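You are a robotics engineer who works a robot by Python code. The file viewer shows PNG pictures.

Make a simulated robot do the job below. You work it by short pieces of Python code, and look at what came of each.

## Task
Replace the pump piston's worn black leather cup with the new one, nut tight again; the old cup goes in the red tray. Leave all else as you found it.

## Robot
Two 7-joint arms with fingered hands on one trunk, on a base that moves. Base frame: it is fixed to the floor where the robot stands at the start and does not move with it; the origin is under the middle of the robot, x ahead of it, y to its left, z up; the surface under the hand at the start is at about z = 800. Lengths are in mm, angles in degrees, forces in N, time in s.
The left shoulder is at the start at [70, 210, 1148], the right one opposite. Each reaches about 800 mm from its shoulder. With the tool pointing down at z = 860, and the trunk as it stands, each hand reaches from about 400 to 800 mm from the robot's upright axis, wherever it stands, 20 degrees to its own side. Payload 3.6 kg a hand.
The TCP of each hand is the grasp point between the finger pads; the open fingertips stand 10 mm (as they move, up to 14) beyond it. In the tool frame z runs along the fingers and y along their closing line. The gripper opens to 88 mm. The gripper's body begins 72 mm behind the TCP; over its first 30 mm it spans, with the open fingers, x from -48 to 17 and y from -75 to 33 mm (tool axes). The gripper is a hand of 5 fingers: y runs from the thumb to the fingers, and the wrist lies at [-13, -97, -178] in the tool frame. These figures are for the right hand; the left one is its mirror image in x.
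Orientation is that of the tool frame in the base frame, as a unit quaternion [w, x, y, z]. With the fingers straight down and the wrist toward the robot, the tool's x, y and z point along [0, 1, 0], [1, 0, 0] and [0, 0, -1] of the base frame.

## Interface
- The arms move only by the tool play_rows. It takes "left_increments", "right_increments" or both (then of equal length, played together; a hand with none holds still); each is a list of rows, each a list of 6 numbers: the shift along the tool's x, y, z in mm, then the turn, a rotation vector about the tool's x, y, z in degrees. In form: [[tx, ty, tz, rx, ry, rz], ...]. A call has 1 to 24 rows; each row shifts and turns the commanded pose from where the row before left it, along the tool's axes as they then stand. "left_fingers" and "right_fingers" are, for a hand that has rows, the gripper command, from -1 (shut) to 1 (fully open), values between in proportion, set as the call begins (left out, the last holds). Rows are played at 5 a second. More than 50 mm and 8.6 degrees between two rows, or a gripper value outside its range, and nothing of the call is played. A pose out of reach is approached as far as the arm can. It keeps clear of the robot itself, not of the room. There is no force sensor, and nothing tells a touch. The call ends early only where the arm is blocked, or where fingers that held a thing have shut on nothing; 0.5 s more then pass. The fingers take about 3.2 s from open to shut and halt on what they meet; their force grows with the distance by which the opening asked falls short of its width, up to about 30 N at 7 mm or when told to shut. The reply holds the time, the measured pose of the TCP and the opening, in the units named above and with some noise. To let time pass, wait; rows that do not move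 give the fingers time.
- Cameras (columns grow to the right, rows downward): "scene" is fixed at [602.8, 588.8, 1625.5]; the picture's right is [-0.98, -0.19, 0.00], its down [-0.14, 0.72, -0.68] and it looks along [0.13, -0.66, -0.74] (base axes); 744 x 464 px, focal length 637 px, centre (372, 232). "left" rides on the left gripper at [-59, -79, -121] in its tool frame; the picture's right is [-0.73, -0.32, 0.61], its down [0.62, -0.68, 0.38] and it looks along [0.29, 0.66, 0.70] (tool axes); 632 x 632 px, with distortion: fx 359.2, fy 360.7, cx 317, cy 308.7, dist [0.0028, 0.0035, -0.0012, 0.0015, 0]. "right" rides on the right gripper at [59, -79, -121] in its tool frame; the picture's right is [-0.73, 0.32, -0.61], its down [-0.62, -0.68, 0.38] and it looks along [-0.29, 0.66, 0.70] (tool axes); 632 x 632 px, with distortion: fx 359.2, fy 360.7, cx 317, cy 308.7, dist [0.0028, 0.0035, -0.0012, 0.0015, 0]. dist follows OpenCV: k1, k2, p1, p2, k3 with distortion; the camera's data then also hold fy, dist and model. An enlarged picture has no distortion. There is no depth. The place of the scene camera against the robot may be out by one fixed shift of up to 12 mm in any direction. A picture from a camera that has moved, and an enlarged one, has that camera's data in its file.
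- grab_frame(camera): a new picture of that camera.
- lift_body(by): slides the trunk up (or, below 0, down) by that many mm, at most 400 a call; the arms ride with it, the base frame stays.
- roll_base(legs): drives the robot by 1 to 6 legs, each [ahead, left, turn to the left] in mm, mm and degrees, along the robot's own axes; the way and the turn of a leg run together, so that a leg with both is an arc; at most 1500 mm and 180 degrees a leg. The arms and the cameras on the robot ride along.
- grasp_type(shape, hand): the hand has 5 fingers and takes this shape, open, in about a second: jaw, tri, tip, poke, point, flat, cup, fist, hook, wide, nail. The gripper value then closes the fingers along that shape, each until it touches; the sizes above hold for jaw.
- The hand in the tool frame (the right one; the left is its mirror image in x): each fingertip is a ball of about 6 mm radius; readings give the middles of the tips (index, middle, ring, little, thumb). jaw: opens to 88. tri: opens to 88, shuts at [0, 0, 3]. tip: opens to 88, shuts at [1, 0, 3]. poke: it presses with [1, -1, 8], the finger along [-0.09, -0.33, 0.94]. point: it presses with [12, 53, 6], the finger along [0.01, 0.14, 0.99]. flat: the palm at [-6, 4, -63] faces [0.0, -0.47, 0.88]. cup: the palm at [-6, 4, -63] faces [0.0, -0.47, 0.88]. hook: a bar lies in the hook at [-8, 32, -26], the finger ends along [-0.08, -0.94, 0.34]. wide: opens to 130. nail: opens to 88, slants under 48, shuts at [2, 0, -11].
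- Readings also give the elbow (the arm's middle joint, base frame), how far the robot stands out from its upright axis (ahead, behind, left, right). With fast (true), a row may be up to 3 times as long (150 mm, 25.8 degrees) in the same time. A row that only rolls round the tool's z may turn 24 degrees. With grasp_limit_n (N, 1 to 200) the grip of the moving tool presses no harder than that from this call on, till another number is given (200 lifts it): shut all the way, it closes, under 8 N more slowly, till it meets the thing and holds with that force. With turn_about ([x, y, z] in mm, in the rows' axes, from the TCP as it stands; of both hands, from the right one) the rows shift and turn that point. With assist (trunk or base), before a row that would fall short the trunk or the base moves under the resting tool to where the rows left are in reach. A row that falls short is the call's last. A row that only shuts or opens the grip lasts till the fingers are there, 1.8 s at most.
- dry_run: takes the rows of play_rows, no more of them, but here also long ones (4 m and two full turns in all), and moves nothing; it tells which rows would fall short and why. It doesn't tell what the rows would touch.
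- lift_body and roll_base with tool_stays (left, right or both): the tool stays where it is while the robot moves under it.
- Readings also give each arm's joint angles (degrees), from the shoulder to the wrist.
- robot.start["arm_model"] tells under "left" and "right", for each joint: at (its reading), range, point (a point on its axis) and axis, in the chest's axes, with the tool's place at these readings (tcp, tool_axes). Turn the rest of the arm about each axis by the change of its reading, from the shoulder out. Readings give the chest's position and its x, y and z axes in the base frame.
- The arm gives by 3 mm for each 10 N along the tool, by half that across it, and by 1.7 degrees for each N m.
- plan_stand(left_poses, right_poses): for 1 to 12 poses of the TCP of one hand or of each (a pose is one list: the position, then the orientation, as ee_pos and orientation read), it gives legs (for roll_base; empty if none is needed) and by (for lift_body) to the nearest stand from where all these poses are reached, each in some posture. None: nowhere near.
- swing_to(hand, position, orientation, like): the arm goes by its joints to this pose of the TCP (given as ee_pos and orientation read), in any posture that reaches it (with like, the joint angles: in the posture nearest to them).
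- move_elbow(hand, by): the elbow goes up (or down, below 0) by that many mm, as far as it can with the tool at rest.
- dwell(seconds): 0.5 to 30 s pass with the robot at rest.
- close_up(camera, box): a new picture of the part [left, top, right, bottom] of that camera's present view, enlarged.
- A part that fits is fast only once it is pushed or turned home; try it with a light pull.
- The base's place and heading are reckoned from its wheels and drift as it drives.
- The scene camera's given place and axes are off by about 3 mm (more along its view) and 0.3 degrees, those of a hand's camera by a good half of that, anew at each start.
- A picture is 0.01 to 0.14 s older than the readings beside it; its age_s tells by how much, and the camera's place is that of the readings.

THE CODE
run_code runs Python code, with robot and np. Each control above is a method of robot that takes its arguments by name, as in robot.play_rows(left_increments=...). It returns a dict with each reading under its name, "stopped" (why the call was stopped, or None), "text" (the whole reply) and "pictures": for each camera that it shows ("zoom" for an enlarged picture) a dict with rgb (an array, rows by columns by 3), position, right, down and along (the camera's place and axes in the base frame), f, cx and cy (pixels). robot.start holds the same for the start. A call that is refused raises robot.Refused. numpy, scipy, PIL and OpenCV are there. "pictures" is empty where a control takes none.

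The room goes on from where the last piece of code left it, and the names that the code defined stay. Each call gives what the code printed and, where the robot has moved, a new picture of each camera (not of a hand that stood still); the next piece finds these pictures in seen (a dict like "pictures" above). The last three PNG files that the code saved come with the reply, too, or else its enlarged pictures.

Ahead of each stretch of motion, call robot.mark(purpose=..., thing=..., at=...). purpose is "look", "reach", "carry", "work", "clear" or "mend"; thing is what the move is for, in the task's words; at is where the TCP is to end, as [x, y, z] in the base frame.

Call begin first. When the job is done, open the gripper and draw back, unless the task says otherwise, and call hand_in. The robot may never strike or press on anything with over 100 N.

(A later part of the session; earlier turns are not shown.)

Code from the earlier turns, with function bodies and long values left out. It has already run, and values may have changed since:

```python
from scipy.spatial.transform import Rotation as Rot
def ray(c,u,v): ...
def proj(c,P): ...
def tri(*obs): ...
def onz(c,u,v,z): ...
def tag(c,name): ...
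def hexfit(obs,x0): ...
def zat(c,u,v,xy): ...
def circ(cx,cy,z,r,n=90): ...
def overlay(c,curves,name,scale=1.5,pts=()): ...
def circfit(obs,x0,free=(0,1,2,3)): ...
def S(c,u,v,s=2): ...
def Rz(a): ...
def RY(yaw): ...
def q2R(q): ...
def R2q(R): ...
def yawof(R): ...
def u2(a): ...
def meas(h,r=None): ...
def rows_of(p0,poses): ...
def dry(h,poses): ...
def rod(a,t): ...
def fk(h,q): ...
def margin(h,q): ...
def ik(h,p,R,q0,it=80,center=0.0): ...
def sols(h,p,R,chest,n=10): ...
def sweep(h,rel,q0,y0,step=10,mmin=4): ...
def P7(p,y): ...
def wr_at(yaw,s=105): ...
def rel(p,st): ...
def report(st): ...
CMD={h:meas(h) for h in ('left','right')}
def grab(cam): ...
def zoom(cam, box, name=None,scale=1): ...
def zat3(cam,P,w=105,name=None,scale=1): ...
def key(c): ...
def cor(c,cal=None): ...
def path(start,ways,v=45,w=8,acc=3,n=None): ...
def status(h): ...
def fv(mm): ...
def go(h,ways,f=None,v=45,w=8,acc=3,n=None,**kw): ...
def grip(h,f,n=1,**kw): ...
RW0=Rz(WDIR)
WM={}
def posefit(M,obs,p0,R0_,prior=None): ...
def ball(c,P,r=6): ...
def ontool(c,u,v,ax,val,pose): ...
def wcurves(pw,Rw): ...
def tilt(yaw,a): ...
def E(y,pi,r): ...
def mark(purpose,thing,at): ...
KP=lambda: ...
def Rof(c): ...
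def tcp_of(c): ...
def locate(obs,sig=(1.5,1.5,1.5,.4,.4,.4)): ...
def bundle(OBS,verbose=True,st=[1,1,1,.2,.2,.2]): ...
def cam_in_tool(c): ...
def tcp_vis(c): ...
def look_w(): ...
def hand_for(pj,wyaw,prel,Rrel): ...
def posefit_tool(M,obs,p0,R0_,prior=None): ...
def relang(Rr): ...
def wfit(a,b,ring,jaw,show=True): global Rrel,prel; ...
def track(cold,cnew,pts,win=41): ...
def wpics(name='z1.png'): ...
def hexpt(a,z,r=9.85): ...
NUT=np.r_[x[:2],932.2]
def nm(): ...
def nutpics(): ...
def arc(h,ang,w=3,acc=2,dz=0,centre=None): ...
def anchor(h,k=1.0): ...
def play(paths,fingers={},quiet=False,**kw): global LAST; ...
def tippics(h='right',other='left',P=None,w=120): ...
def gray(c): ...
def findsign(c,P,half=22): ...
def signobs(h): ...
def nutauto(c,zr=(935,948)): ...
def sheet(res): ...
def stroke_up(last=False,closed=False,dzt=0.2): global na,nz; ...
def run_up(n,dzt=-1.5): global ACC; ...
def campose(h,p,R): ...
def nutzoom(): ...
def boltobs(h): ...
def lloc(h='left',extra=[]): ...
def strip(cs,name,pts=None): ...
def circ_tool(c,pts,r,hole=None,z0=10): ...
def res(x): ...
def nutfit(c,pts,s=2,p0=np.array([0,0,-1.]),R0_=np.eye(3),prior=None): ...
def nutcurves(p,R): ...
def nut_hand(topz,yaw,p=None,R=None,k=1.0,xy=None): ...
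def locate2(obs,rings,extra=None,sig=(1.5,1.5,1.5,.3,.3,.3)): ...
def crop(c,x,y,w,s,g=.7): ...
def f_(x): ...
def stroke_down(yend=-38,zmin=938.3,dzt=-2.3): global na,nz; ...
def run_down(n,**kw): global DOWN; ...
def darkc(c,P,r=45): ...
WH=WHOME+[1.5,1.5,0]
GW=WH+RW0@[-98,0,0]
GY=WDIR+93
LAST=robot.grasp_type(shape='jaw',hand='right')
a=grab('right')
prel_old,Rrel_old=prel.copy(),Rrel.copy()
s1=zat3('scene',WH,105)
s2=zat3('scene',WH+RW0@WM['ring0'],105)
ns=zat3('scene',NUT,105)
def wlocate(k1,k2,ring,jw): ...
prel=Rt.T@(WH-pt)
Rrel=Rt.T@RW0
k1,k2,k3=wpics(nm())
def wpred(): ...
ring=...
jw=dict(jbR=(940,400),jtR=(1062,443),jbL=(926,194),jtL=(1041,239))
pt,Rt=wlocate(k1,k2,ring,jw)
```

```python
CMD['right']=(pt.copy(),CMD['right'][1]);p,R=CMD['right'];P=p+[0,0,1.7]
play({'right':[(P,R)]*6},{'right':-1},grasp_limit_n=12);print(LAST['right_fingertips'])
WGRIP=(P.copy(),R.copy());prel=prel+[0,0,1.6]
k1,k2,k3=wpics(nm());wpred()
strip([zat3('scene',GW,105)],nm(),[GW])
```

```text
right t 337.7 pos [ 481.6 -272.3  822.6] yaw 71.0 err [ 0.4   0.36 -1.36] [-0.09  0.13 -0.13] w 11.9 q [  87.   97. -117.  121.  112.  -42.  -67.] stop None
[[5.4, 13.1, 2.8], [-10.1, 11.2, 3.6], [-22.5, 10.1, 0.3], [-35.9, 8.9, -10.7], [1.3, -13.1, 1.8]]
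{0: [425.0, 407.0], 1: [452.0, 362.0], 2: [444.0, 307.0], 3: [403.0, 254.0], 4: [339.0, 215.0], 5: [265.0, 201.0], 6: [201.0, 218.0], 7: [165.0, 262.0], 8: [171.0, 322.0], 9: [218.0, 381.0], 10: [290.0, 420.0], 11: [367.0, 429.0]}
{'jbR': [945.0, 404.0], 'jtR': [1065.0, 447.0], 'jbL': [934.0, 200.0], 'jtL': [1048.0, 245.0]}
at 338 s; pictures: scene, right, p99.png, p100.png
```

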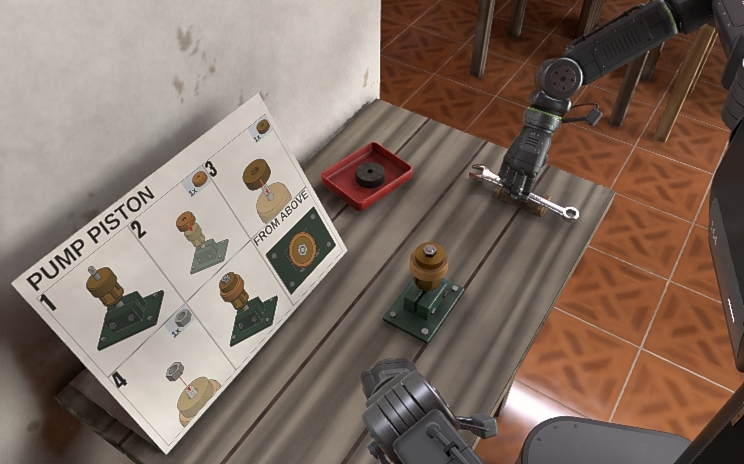

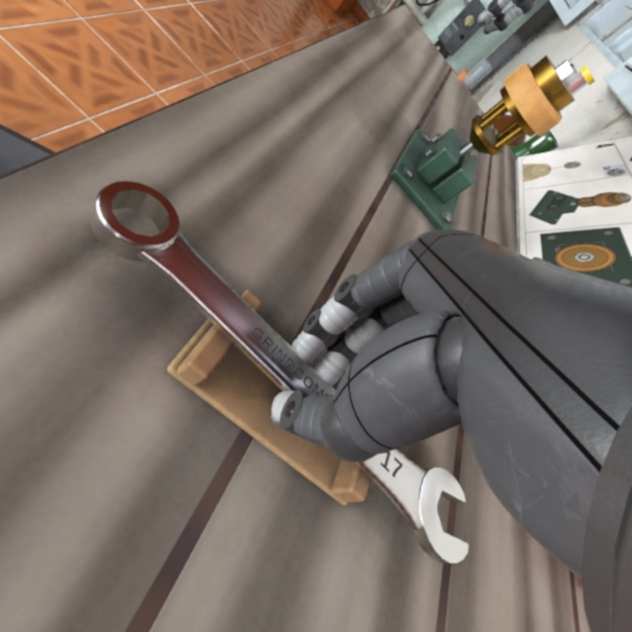

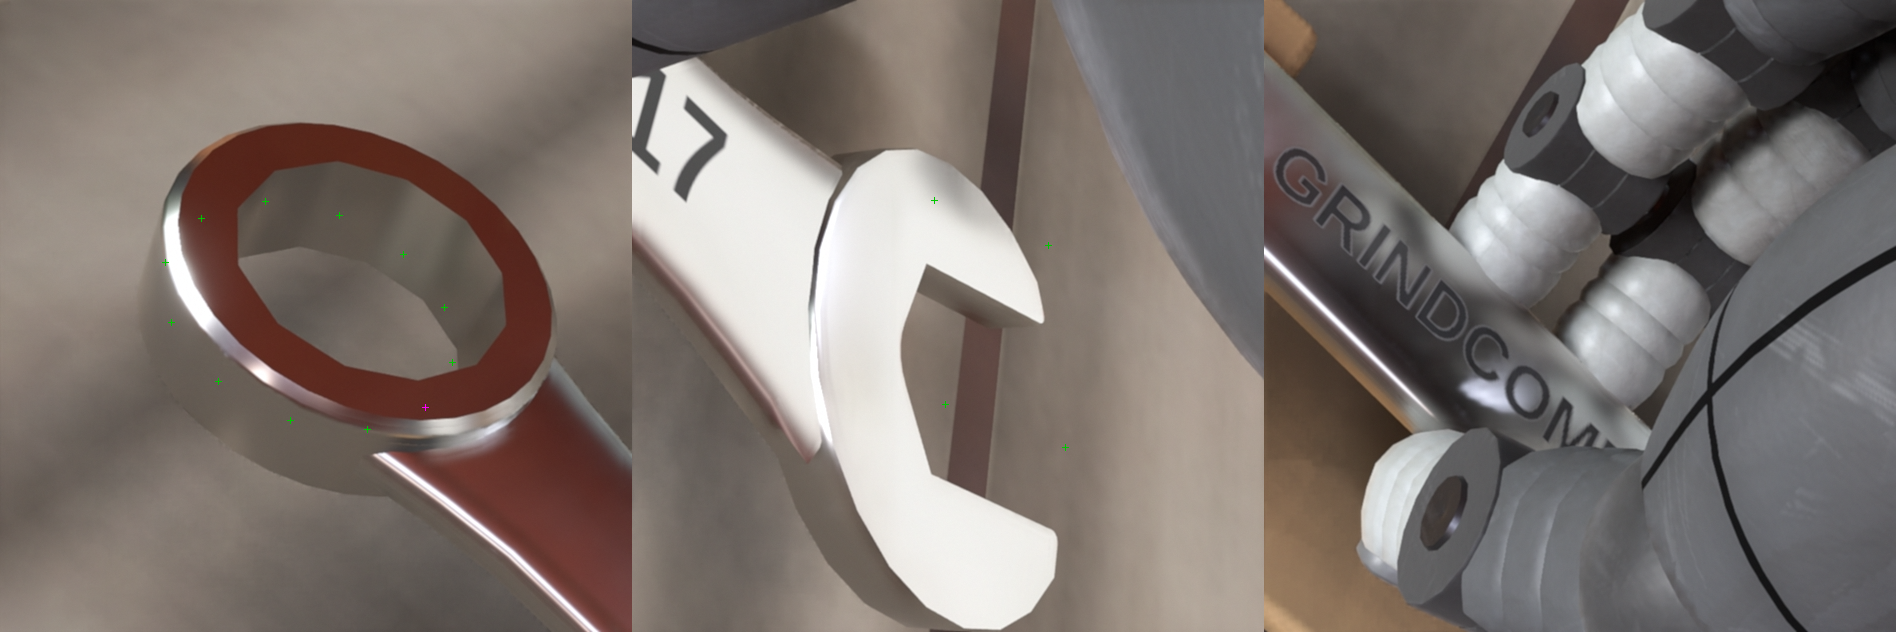

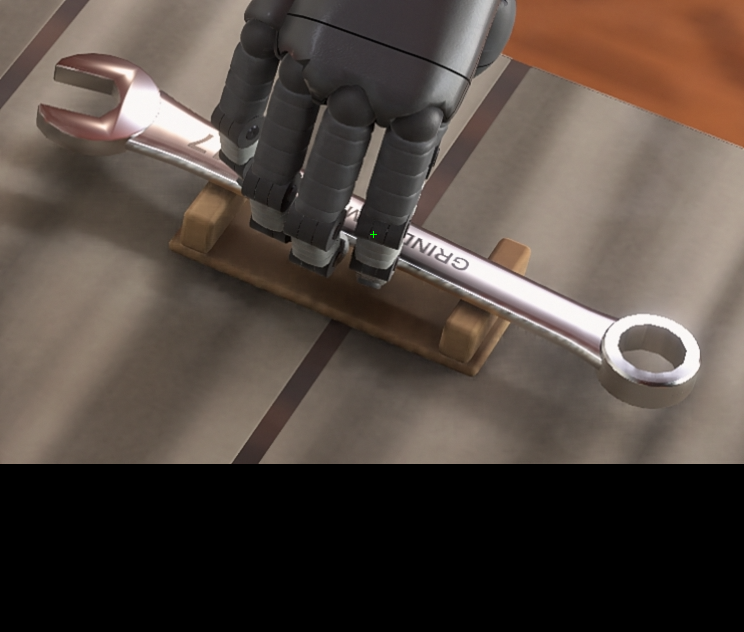

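```python
ring={0:(477,366),1:(505,325),2:(502,272),3:(466,219),4:(407,179),5:(338,161),6:(275,171),7:(238,209),8:(238,266),9:(278,324),10:(345,366),11:(418,380)}
jw=dict(jbR=(931,472),jtR=(1056,531),jbL=(926,263),jtL=(1044,321))
wfit(k1,k2,ring,jw)
if abs(relang(Rrel)[2])<12:
    p,R=CMD['right'];mark('carry','wrench',[560,-85,940])
    go('right',[(p+[0,0,45],R)],v=6,acc=3)
    print(LAST['right_fingertips'])
    k1,k2,k3=wpics(nm());wpred()
    strip([zat3('scene',GW+[0,0,40],130)],nm())
```

```text
in hand [-96.58 -11.09   2.19] [-6.54  0.14 -1.82] s98 [0.79 0.07 1.96] res 1.842875976929804
right t 340.1 pos [ 482.4 -271.1  867.9] yaw 70.89 err [ 1.2   1.56 -1.06] [-0.09  0.13 -0.25] w 10.4 q [  90.  101. -110.  125.  112.  -50.  -62.] stop None
[[5.4, 13.1, 2.8], [-9.8, 12.6, 3.6], [-22.4, 7.3, -0.2], [-35.9, 8.9, -10.7], [0.1, -13.1, 3.6]]
{0: [416.0, 410.0], 1: [445.0, 371.0], 2: [441.0, 319.0], 3: [405.0, 266.0], 4: [346.0, 226.0], 5: [276.0, 207.0], 6: [214.0, 217.0], 7: [177.0, 255.0], 8: [178.0, 312.0], 9: [218.0, 370.0], 10: [285.0, 412.0], 11: [358.0, 426.0]}
{'jbR': [941.0, 408.0], 'jtR': [1065.0, 465.0], 'jbL': [938.0, 198.0], 'jtL': [1055.0, 255.0]}
at 340 s; pictures: scene, right, p101.png, p102.png
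```

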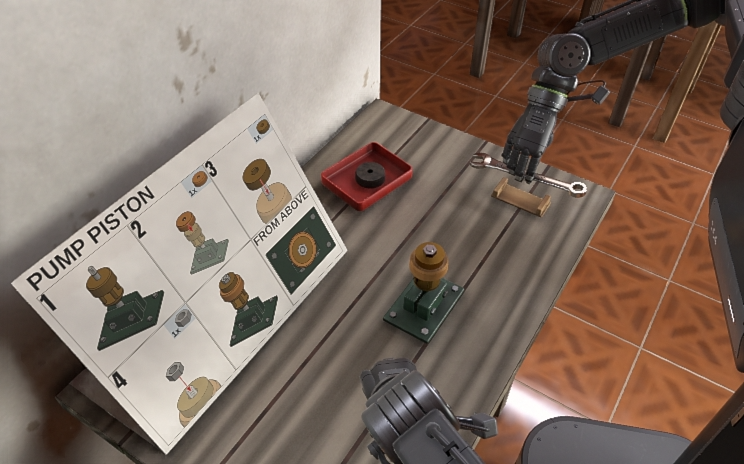

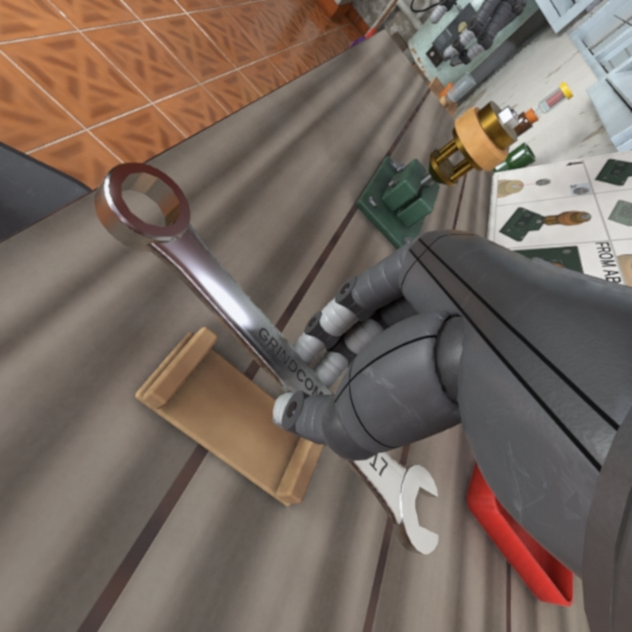

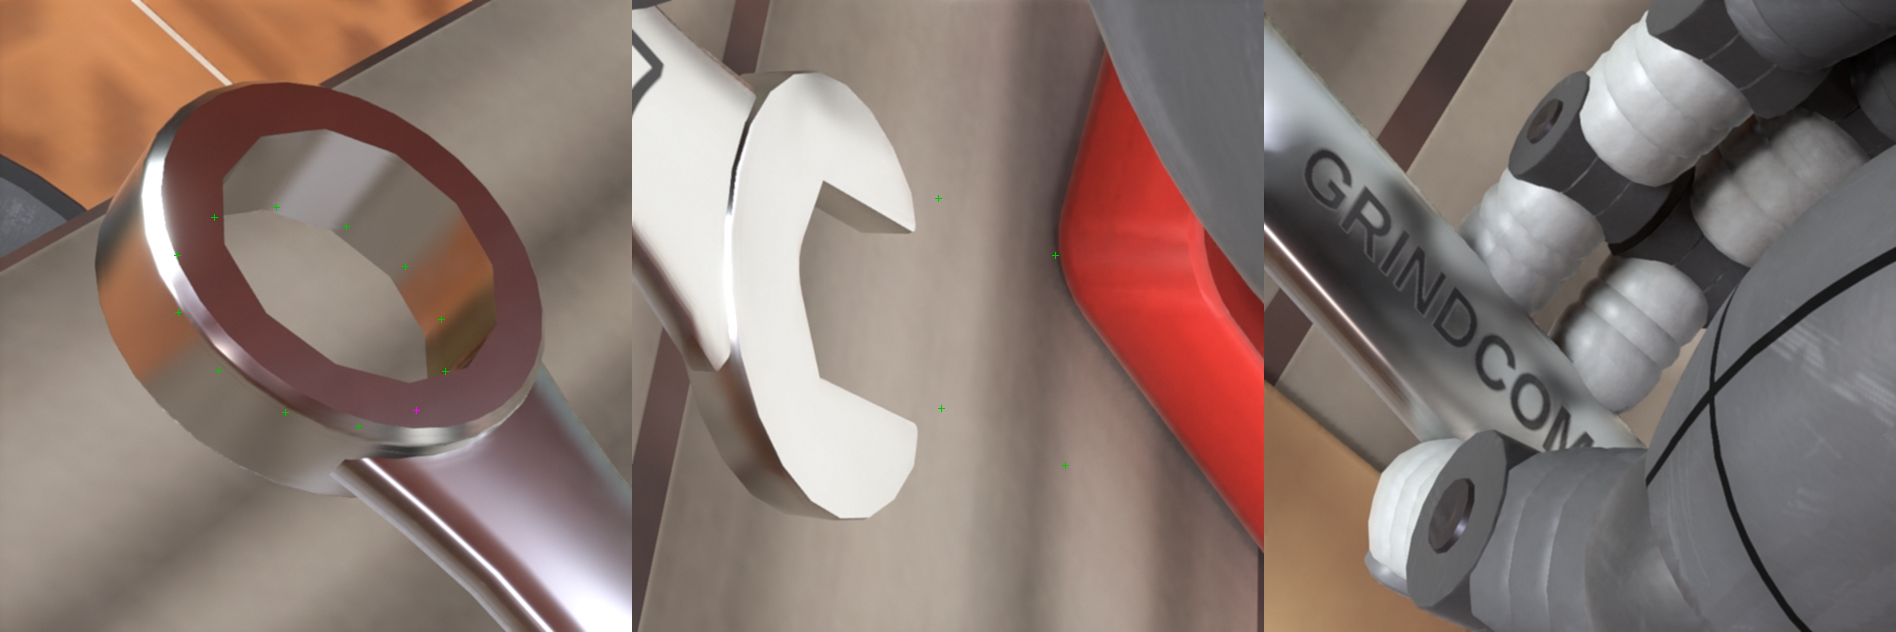

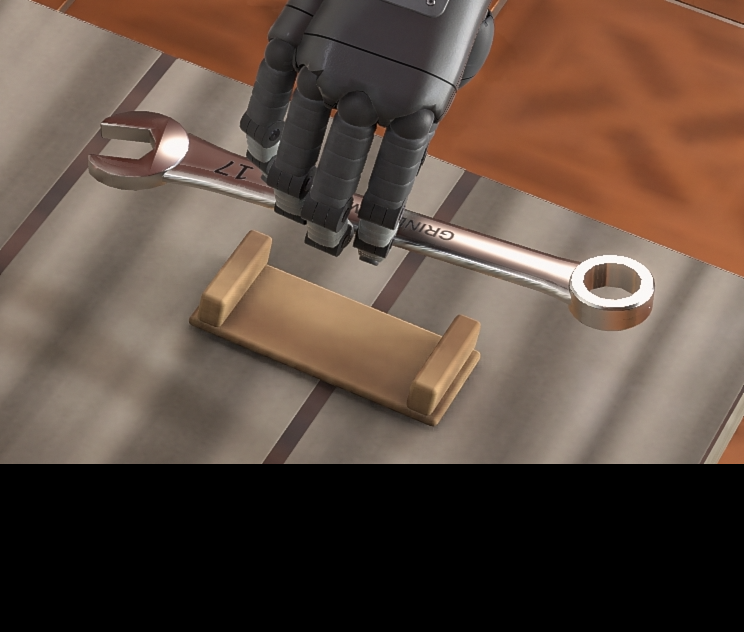

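```python
ring={0:(468,368),1:(496,324),2:(493,265),3:(457,203),4:(397,154),5:(326,129),6:(261,137),7:(223,180),8:(224,246),9:(266,314),10:(335,364),11:(409,383)}
jw=dict(jbR=(820,378),jtR=(917,426),jbL=(823,180),jtL=(915,230))
wfit(k1,k2,ring,jw)
NA=1.7
for JD in (61.7,1.7):
    wy=JD-15.3
    Pp,Rp=hand_for(np.r_[NUT[:2],938.5]-33*u2(JD),wy,prel,Rrel);Pe,Re=hand_for(np.r_[NUT[:2],932],wy,prel,Rrel)
    c_,C_=CMD['right']
    ph=path(CMD['right'],[(c_+[60,30,90],RY(85)),(Pp+[0,-20,30],Rp),(Pp,Rp)],v=22,w=6,acc=3)
    print(JD,Pp,Pe,yawof(Rp),len(ph),dry('right',ph+[(Pe,Re)]))
    o=np.r_[NUT[:2],0]
    print(dry('right',ph[::2]+[(Pe,Re)]+[(o+Rz(-t)@(Pe-o),Rz(-t)@Re) for t in range(10,91,10)]))
```

```text
in hand [-96.28  -8.8   16.93] [-5.13  8.56 -2.27] s98 [ 0.24 -0.14  2.34] res 1.4160576763583776
61.7 [ 542.05 -110.02  940.86] [557.69 -80.96 934.36] 141.47311313318355 16 every row is in reach
right fingertips at the last pose, as now bent (base frame): [[546.0, -76.0, 931.0], [556.0, -65.0, 932.0], [567.0, -58.0, 938.0], [574.0, -49.0, 950.0], [569.0, -88.0, 931.0]]
every row is in reach
right fingertips at the last pose, as now bent (base frame): [[561.0, 71.0, 931.0], [572.0, 61.0, 932.0], [579.0, 50.0, 938.0], [588.0, 42.0, 950.0], [549.0, 48.0, 931.0]]
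1.7 [497.06  12.21 940.86] [530.05  13.19 934.36] 81.47311313318352 18 every row is in reach
right fingertips at the last pose, as now bent (base frame): [[530.0, 27.0, 931.0], [544.0, 24.0, 932.0], [556.0, 18.0, 938.0], [567.0, 16.0, 950.0], [530.0, 1.0, 931.0]]
every row is in reach
right fingertips at the last pose, as now bent (base frame): [[664.0, 88.0, 931.0], [661.0, 73.0, 932.0], [655.0, 61.0, 938.0], [653.0, 50.0, 950.0], [638.0, 87.0, 931.0]]
at 340 s; pictures: scene
```

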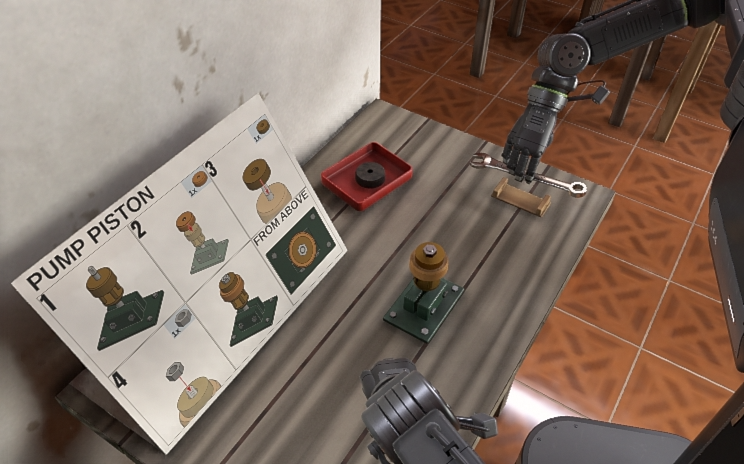

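```python
JD=61.7;wy=JD-15.3
Pp,Rp=hand_for(np.r_[NUT[:2],938]-31*u2(JD),wy,prel,Rrel);c_,C_=CMD['right']
ph=path(CMD['right'],[(c_+[40,30,85],RY(88)),(Pp+[-12,-30,20],Rp),(Pp,Rp)],v=22,w=6,acc=3)
J=np.array([p+R@prel for p,R in ph]);print(np.round(J))
assert all(np.hypot(*(j[:2]-NUT[:2]))>70 or j[2]>937 for j in J)
play({'right':ph})
k1,k2,k3,kl,ks=nutpics();wpred()
overlay(cor(ks),wcurves(Pp+Rp@prel,Rp@Rrel),nm(),2.5)
```

```text
[[ 573. -308.  858.]
 [ 580. -299.  870.]
 [ 591. -284.  887.]
 [ 601. -266.  904.]
 [ 609. -246.  918.]
 [ 614. -226.  929.]
 [ 618. -206.  937.]
 [ 619. -186.  943.]
 [ 619. -166.  946.]
 [ 617. -146.  949.]
 [ 614. -126.  950.]
 [ 611. -105.  951.]
 [ 608.  -82.  950.]
 [ 607.  -57.  946.]
 [ 609.  -43.  941.]
 [ 611.  -37.  938.]]
right t 343.9 pos [ 545.4 -107.8  940.2] yaw 140.99 err [ 2.4   0.46 -0.16] [ 0.16  0.08 -0.48] w 11.2 q [  94.   57. -101.  111.  129.  -75.  -98.] stop None
{0: [416.0, 428.0], 1: [445.0, 384.0], 2: [441.0, 325.0], 3: [405.0, 264.0], 4: [345.0, 215.0], 5: [274.0, 190.0], 6: [209.0, 198.0], 7: [172.0, 240.0], 8: [173.0, 306.0], 9: [216.0, 375.0], 10: [285.0, 425.0], 11: [358.0, 444.0]}
{'jbR': [940.0, 403.0], 'jtR': [1037.0, 449.0], 'jbL': [945.0, 206.0], 'jtL': [1037.0, 255.0]}
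at 344 s; pictures: scene, right, p103.png, p104.png, p105.png
```

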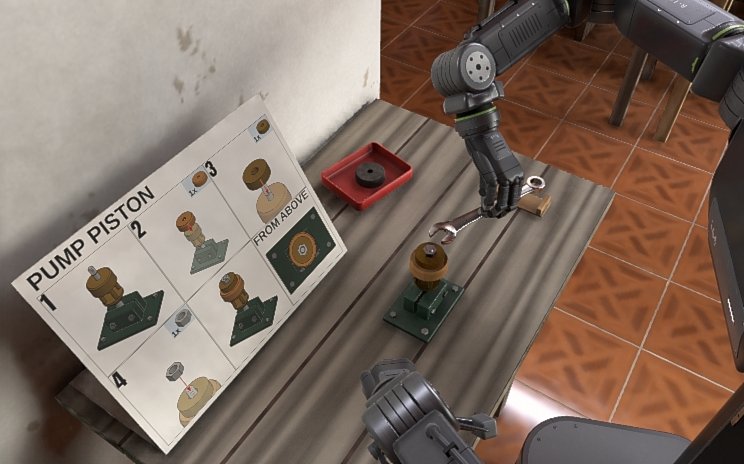

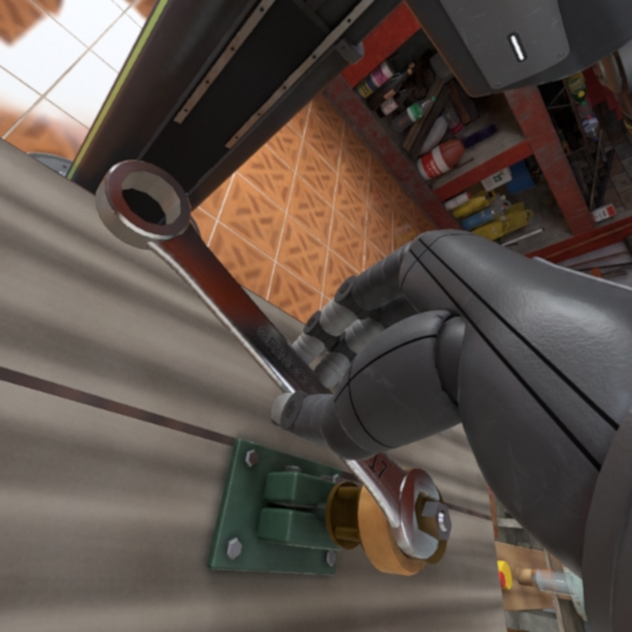

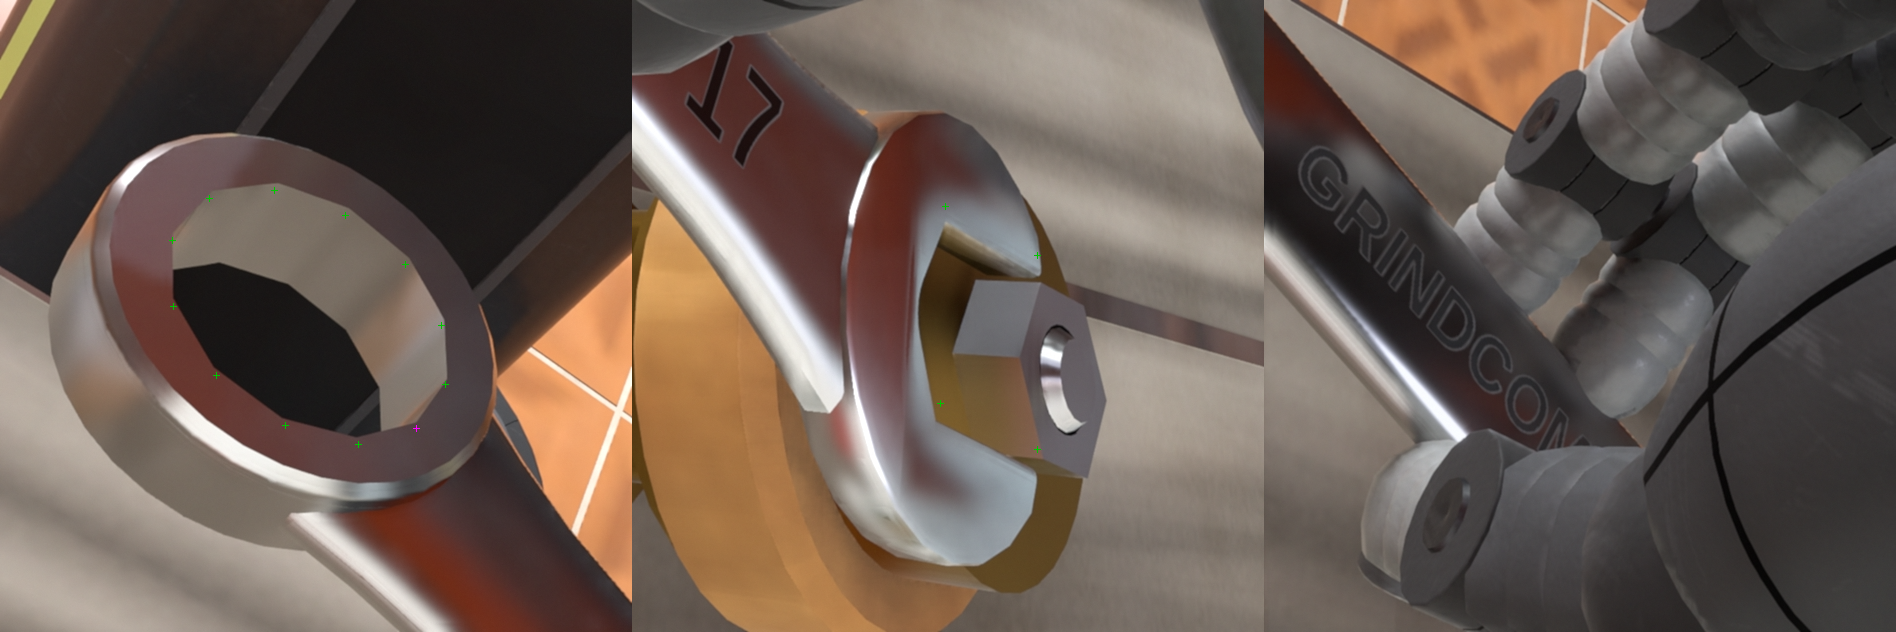

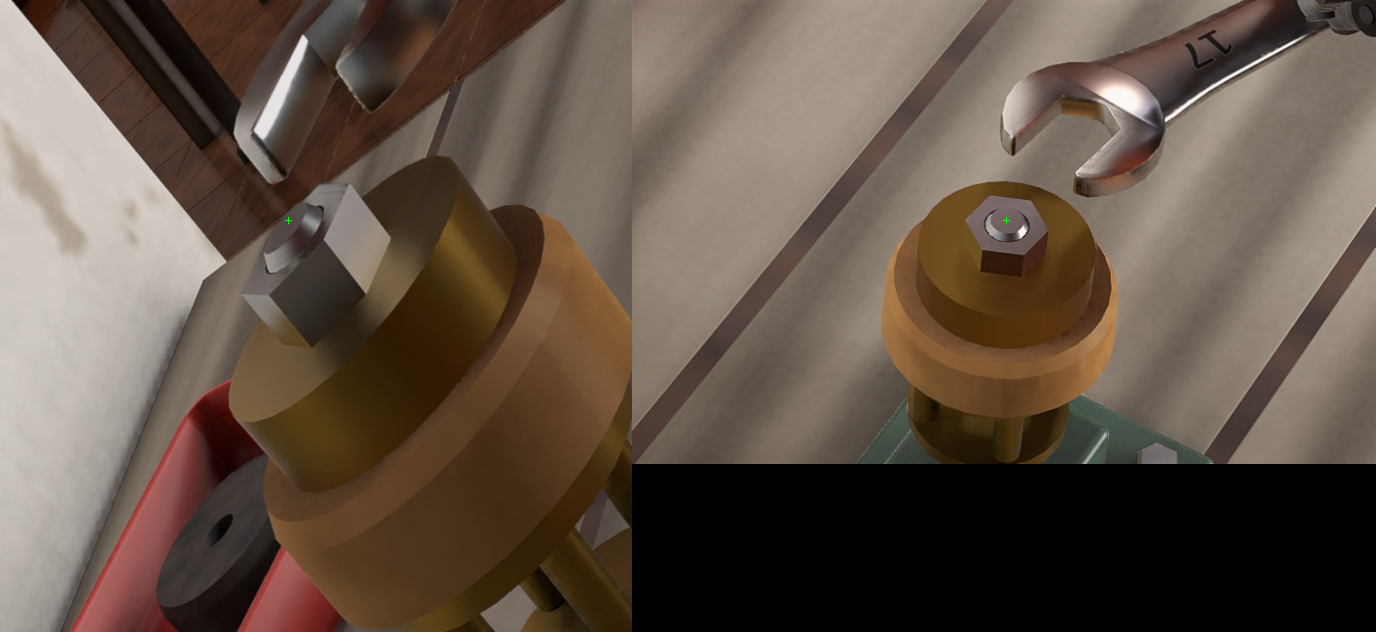

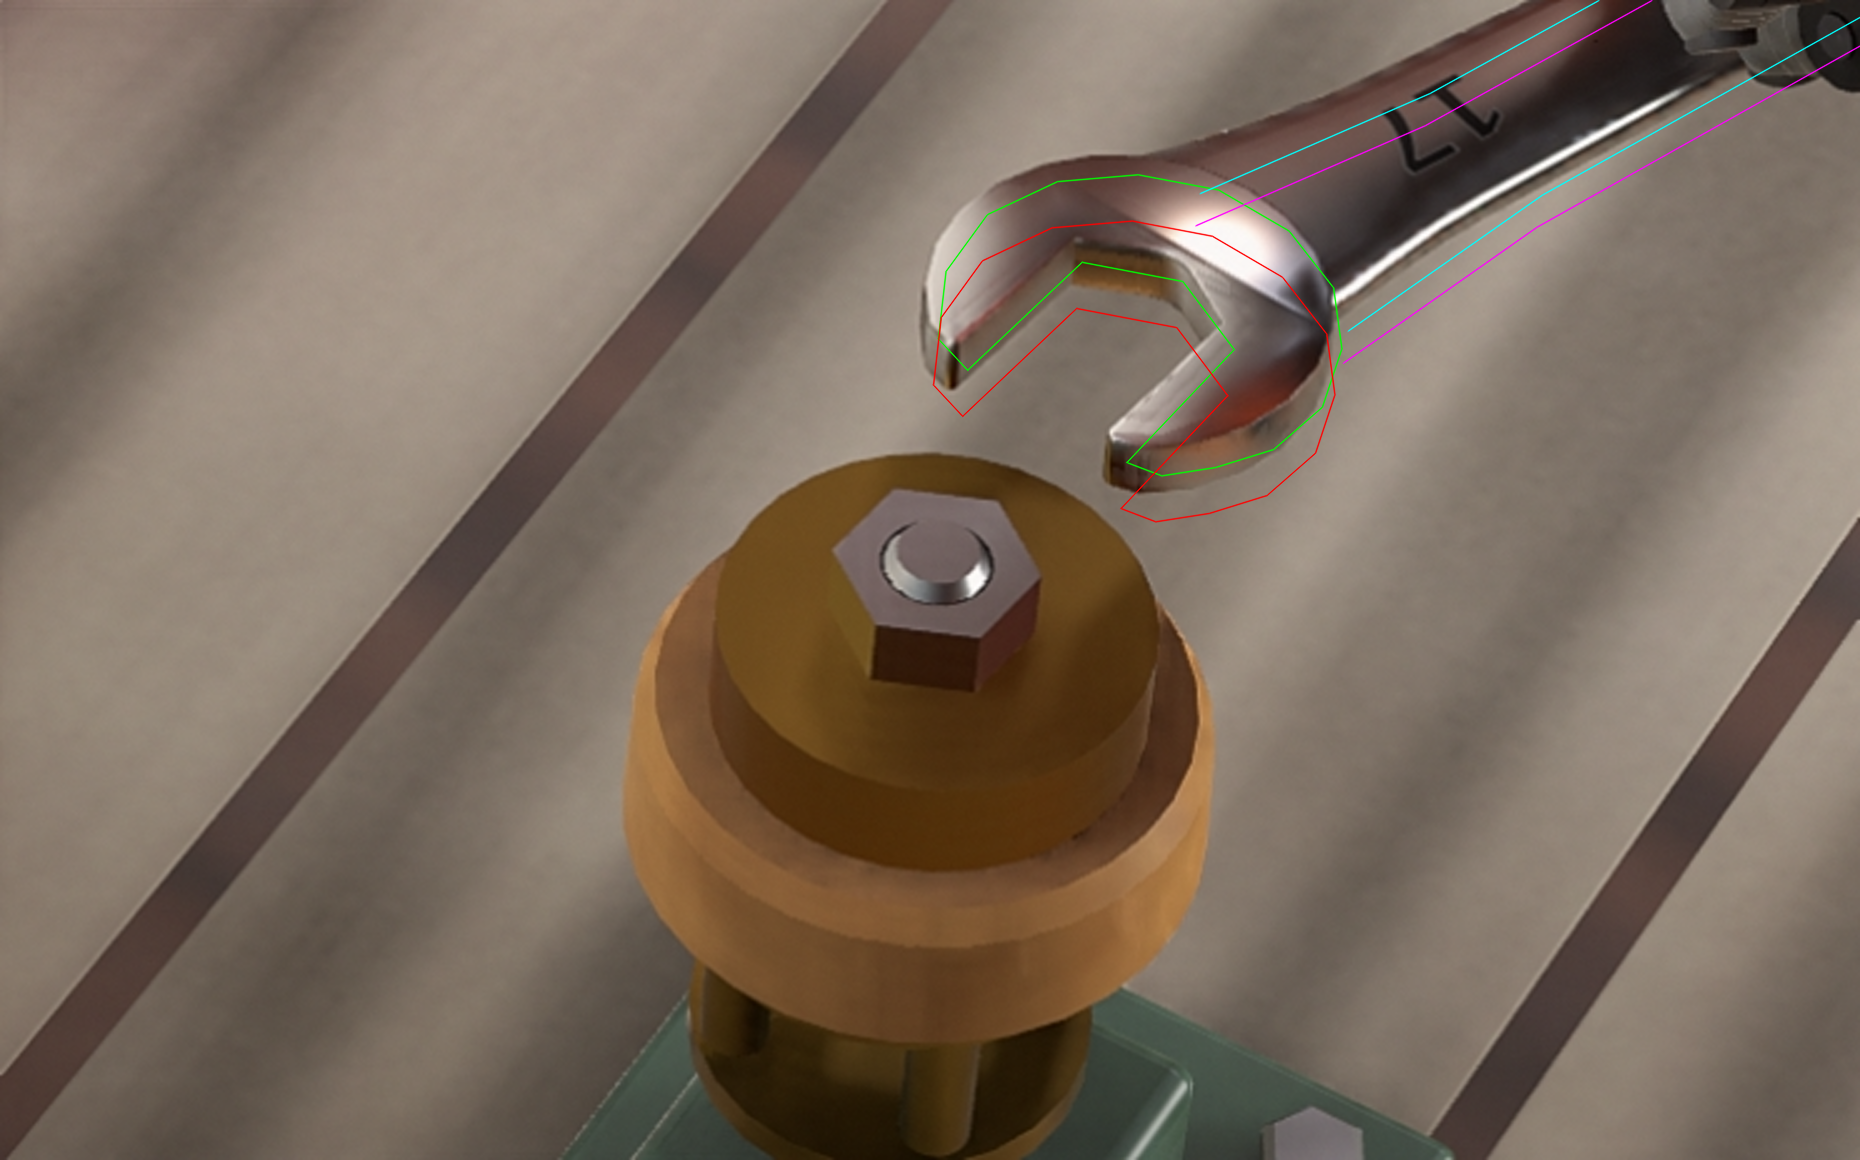

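```python
ring={0:(417,422),1:(447,378),2:(444,319),3:(408,257),4:(348,208),5:(276,183),6:(211,191),7:(173,234),8:(174,300),9:(216,368),10:(285,419),11:(359,437)}
jw=dict(jbR=(937,421),jtR=(1035,471),jbL=(944,222),jtL=(1039,274))
wfit(k1,k2,ring,jw)
ZT,ZB=935.85,927.85
nr=[(241.7,ZT,1018,357),(181.7,ZT,1041,282),(121.7,ZT,1084,309),(61.7,ZT,1106,401),(1.7,ZT,1088,478),(301.7,ZT,1040,456),(241.7,ZB,952,353),(181.7,ZB,975,280)]
bo=boltobs('right');print([o[0] for o in bo])
locate([(hexpt(a_,z_),k2,u-632,v) for a_,z_,u,v in nr]+bo,sig=(1.5,1.5,1.5,.25,.25,.25));pt,Rt=tcp_vis(k2)
nl=[(1.7,ZT,243,296),(61.7,ZT,270,294),(121.7,ZT,326,237),(181.7,ZT,349,183),(241.7,ZT,320,184),(61.7,ZB,310,346),(121.7,ZB,364,290),(181.7,ZB,390,238)]
locate([(hexpt(a_,z_),kl,u,v) for a_,z_,u,v in nl]+signobs('left'),sig=(1.5,1.5,1.5,.25,.25,.25))
LCAM={k:cor(kl)[k] for k in ('position','right','down','along')}
def wrep(pw,Rw,JD):
    e=Rot.from_matrix(Rw).as_euler('ZYX',degrees=True);print('  jaw',pw,'along/across',(Rz(-JD)@(pw-NUT))[:2],'jaw dir %.1f pitch %.1f roll %.1f'%(e[0]+15.3,e[1],e[2]))
print('tcp',pt,CMD['right'][0]);wrep(pt+Rt@prel,Rt@Rrel,JD)
sc=dict(jtR=(957,341),jbR=(1075,239),jbL=(1221,323),jtL=(1110,432))
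ob=[('r%d'%i,k1,*q) for i,q in ring.items()]+[(k,k2,q[0]-632,q[1]) for k,q in jw.items()]+[(k,)+S(ks,*q,2.5) for k,q in sc.items()]*3+[('jtR',kl,252,131),('jtL',kl,336,66)]*2
pw,Rw,f=posefit(WM,ob,pt+Rt@prel,Rt@Rrel);wrep(pw,Rw,JD);print(np.round(f[24:],1))
```

```text
in hand [-95.94 -10.61  16.49] [-5.8   8.54 -1.51] s98 [ 0.48 -0.82  1.94] res 1.6357102588131056
['bFR']
station [-0.74  0.4  -1.09  0.11  0.14  0.26] res [ 0.27 -0.05 -0.88  0.21 -1.02 -3.37  0.12 -0.25 -0.95  1.08  2.06  2.91 -0.58 -0.39  0.16 -0.17  0.64 -0.27]
station [-0.63  1.07  0.26 -0.19  0.04 -0.13] res [-1.49 -2.96 -0.97  0.23 -1.92  1.27  0.49 -0.81 -0.48  0.09  1.58  0.34  2.18  2.57  0.63 -0.8   0.32  0.38 -0.1  -0.79 -0.09  0.48]
tcp [ 543.87 -107.69  940.59] [ 543.   -108.26  940.36]
  jaw [612.81 -38.17 938.59] along/across [-30.83  -2.29] jaw dir 61.0 pitch -0.0 roll 0.9
  jaw [612.52 -38.53 939.14] along/across [-31.29  -2.2 ] jaw dir 60.4 pitch -0.8 roll 1.9
[-0.4 -2.2  3.4 -0.7  4.1 -1.5  5.5 -0.5 -1.8  2.2 -1.9  1.3 -1.5  2.2 -2.6  2.3 -1.8  2.2 -1.9  1.3 -1.5  2.2 -2.6  2.3 -1.8  2.2 -1.9  1.3 -1.5  2.2 -2.6
  2.3 -0.7  2.2 -2.6  2.5 -0.7  2.2 -2.6  2.5]
at 344 s; pictures: 1111_zoom.png, 1113_zoom.png, 1115_zoom.png
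```

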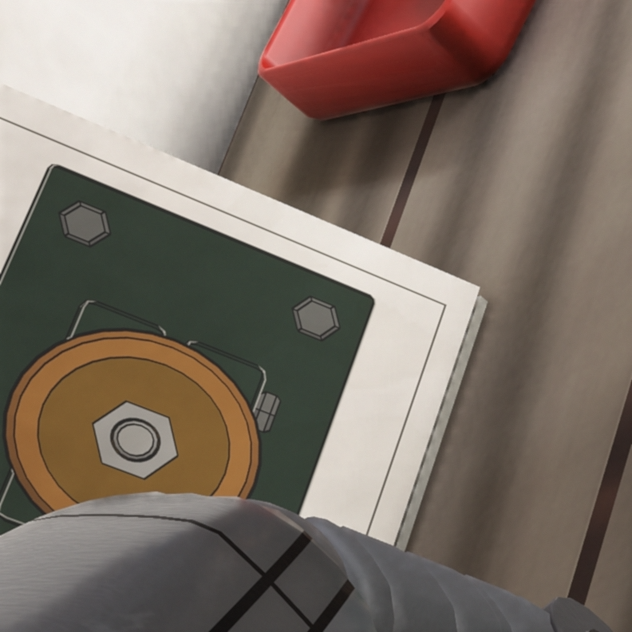

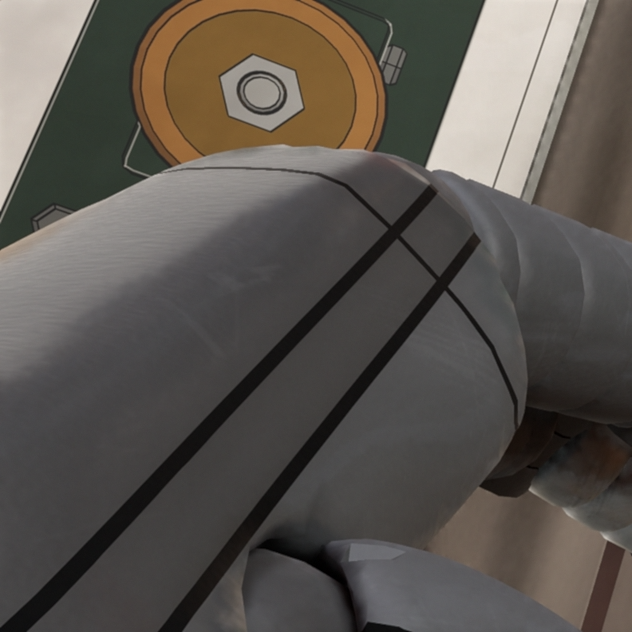

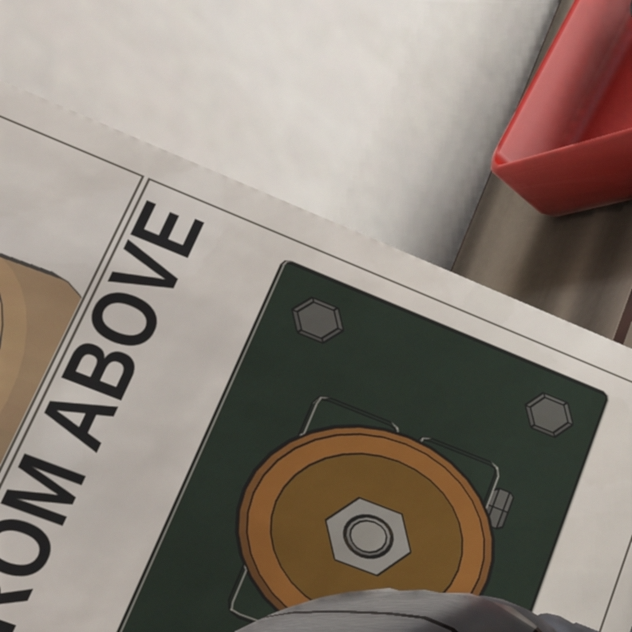

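```python
def wmove(pw,Rw,pt_,Rt_):
    "hand pose that takes the wrench from (pw,Rw) to (pt_,Rt_)"
    c,C=CMD['right'];D=Rt_@Rw.T;j=c+C@prel
    return (j+(pt_-pw))-D@C@prel,D@C
pw0=np.array([612.6,-38.45,939.1]);Rw0=E(60.9-15.3,-.2,1.1)
g1=wmove(pw0,Rw0,np.r_[NUT[:2],932.5]-20*u2(JD),Rz(JD-15.3))
g0=(g1[0]-5*u2(JD),g1[1])
go('right',[g0,g1],v=4,acc=2)
k1,k2,k3,kl,ks=nutpics();wpred()
pe=np.r_[NUT[:2],932.5]-20*u2(JD)
overlay(cor(ks),wcurves(pe,Rz(JD-15.3))[:2]+[np.array([np.r_[NUT[:2],ZT]+s_*8.5*u2(JD+90)+t*u2(JD) for t in (-30,10)]) for s_ in (-1,1)],nm(),2.5)
```

```text
right t 345.8 pos [549.9 -97.3 934.2] yaw 141.98 err [2.62 0.98 0.11] [-0.11  0.12 -0.28] w 11.1 q [  94.   55. -101.  110.  128.  -75.  -98.] stop None
{0: [417.0, 427.0], 1: [447.0, 384.0], 2: [444.0, 324.0], 3: [408.0, 263.0], 4: [348.0, 213.0], 5: [277.0, 188.0], 6: [212.0, 195.0], 7: [173.0, 237.0], 8: [174.0, 303.0], 9: [215.0, 372.0], 10: [284.0, 424.0], 11: [358.0, 443.0]}
{'jbR': [937.0, 401.0], 'jtR': [1035.0, 450.0], 'jbL': [945.0, 203.0], 'jtL': [1039.0, 253.0]}
at 346 s; pictures: scene, right, p106.png, p107.png, p108.png
```

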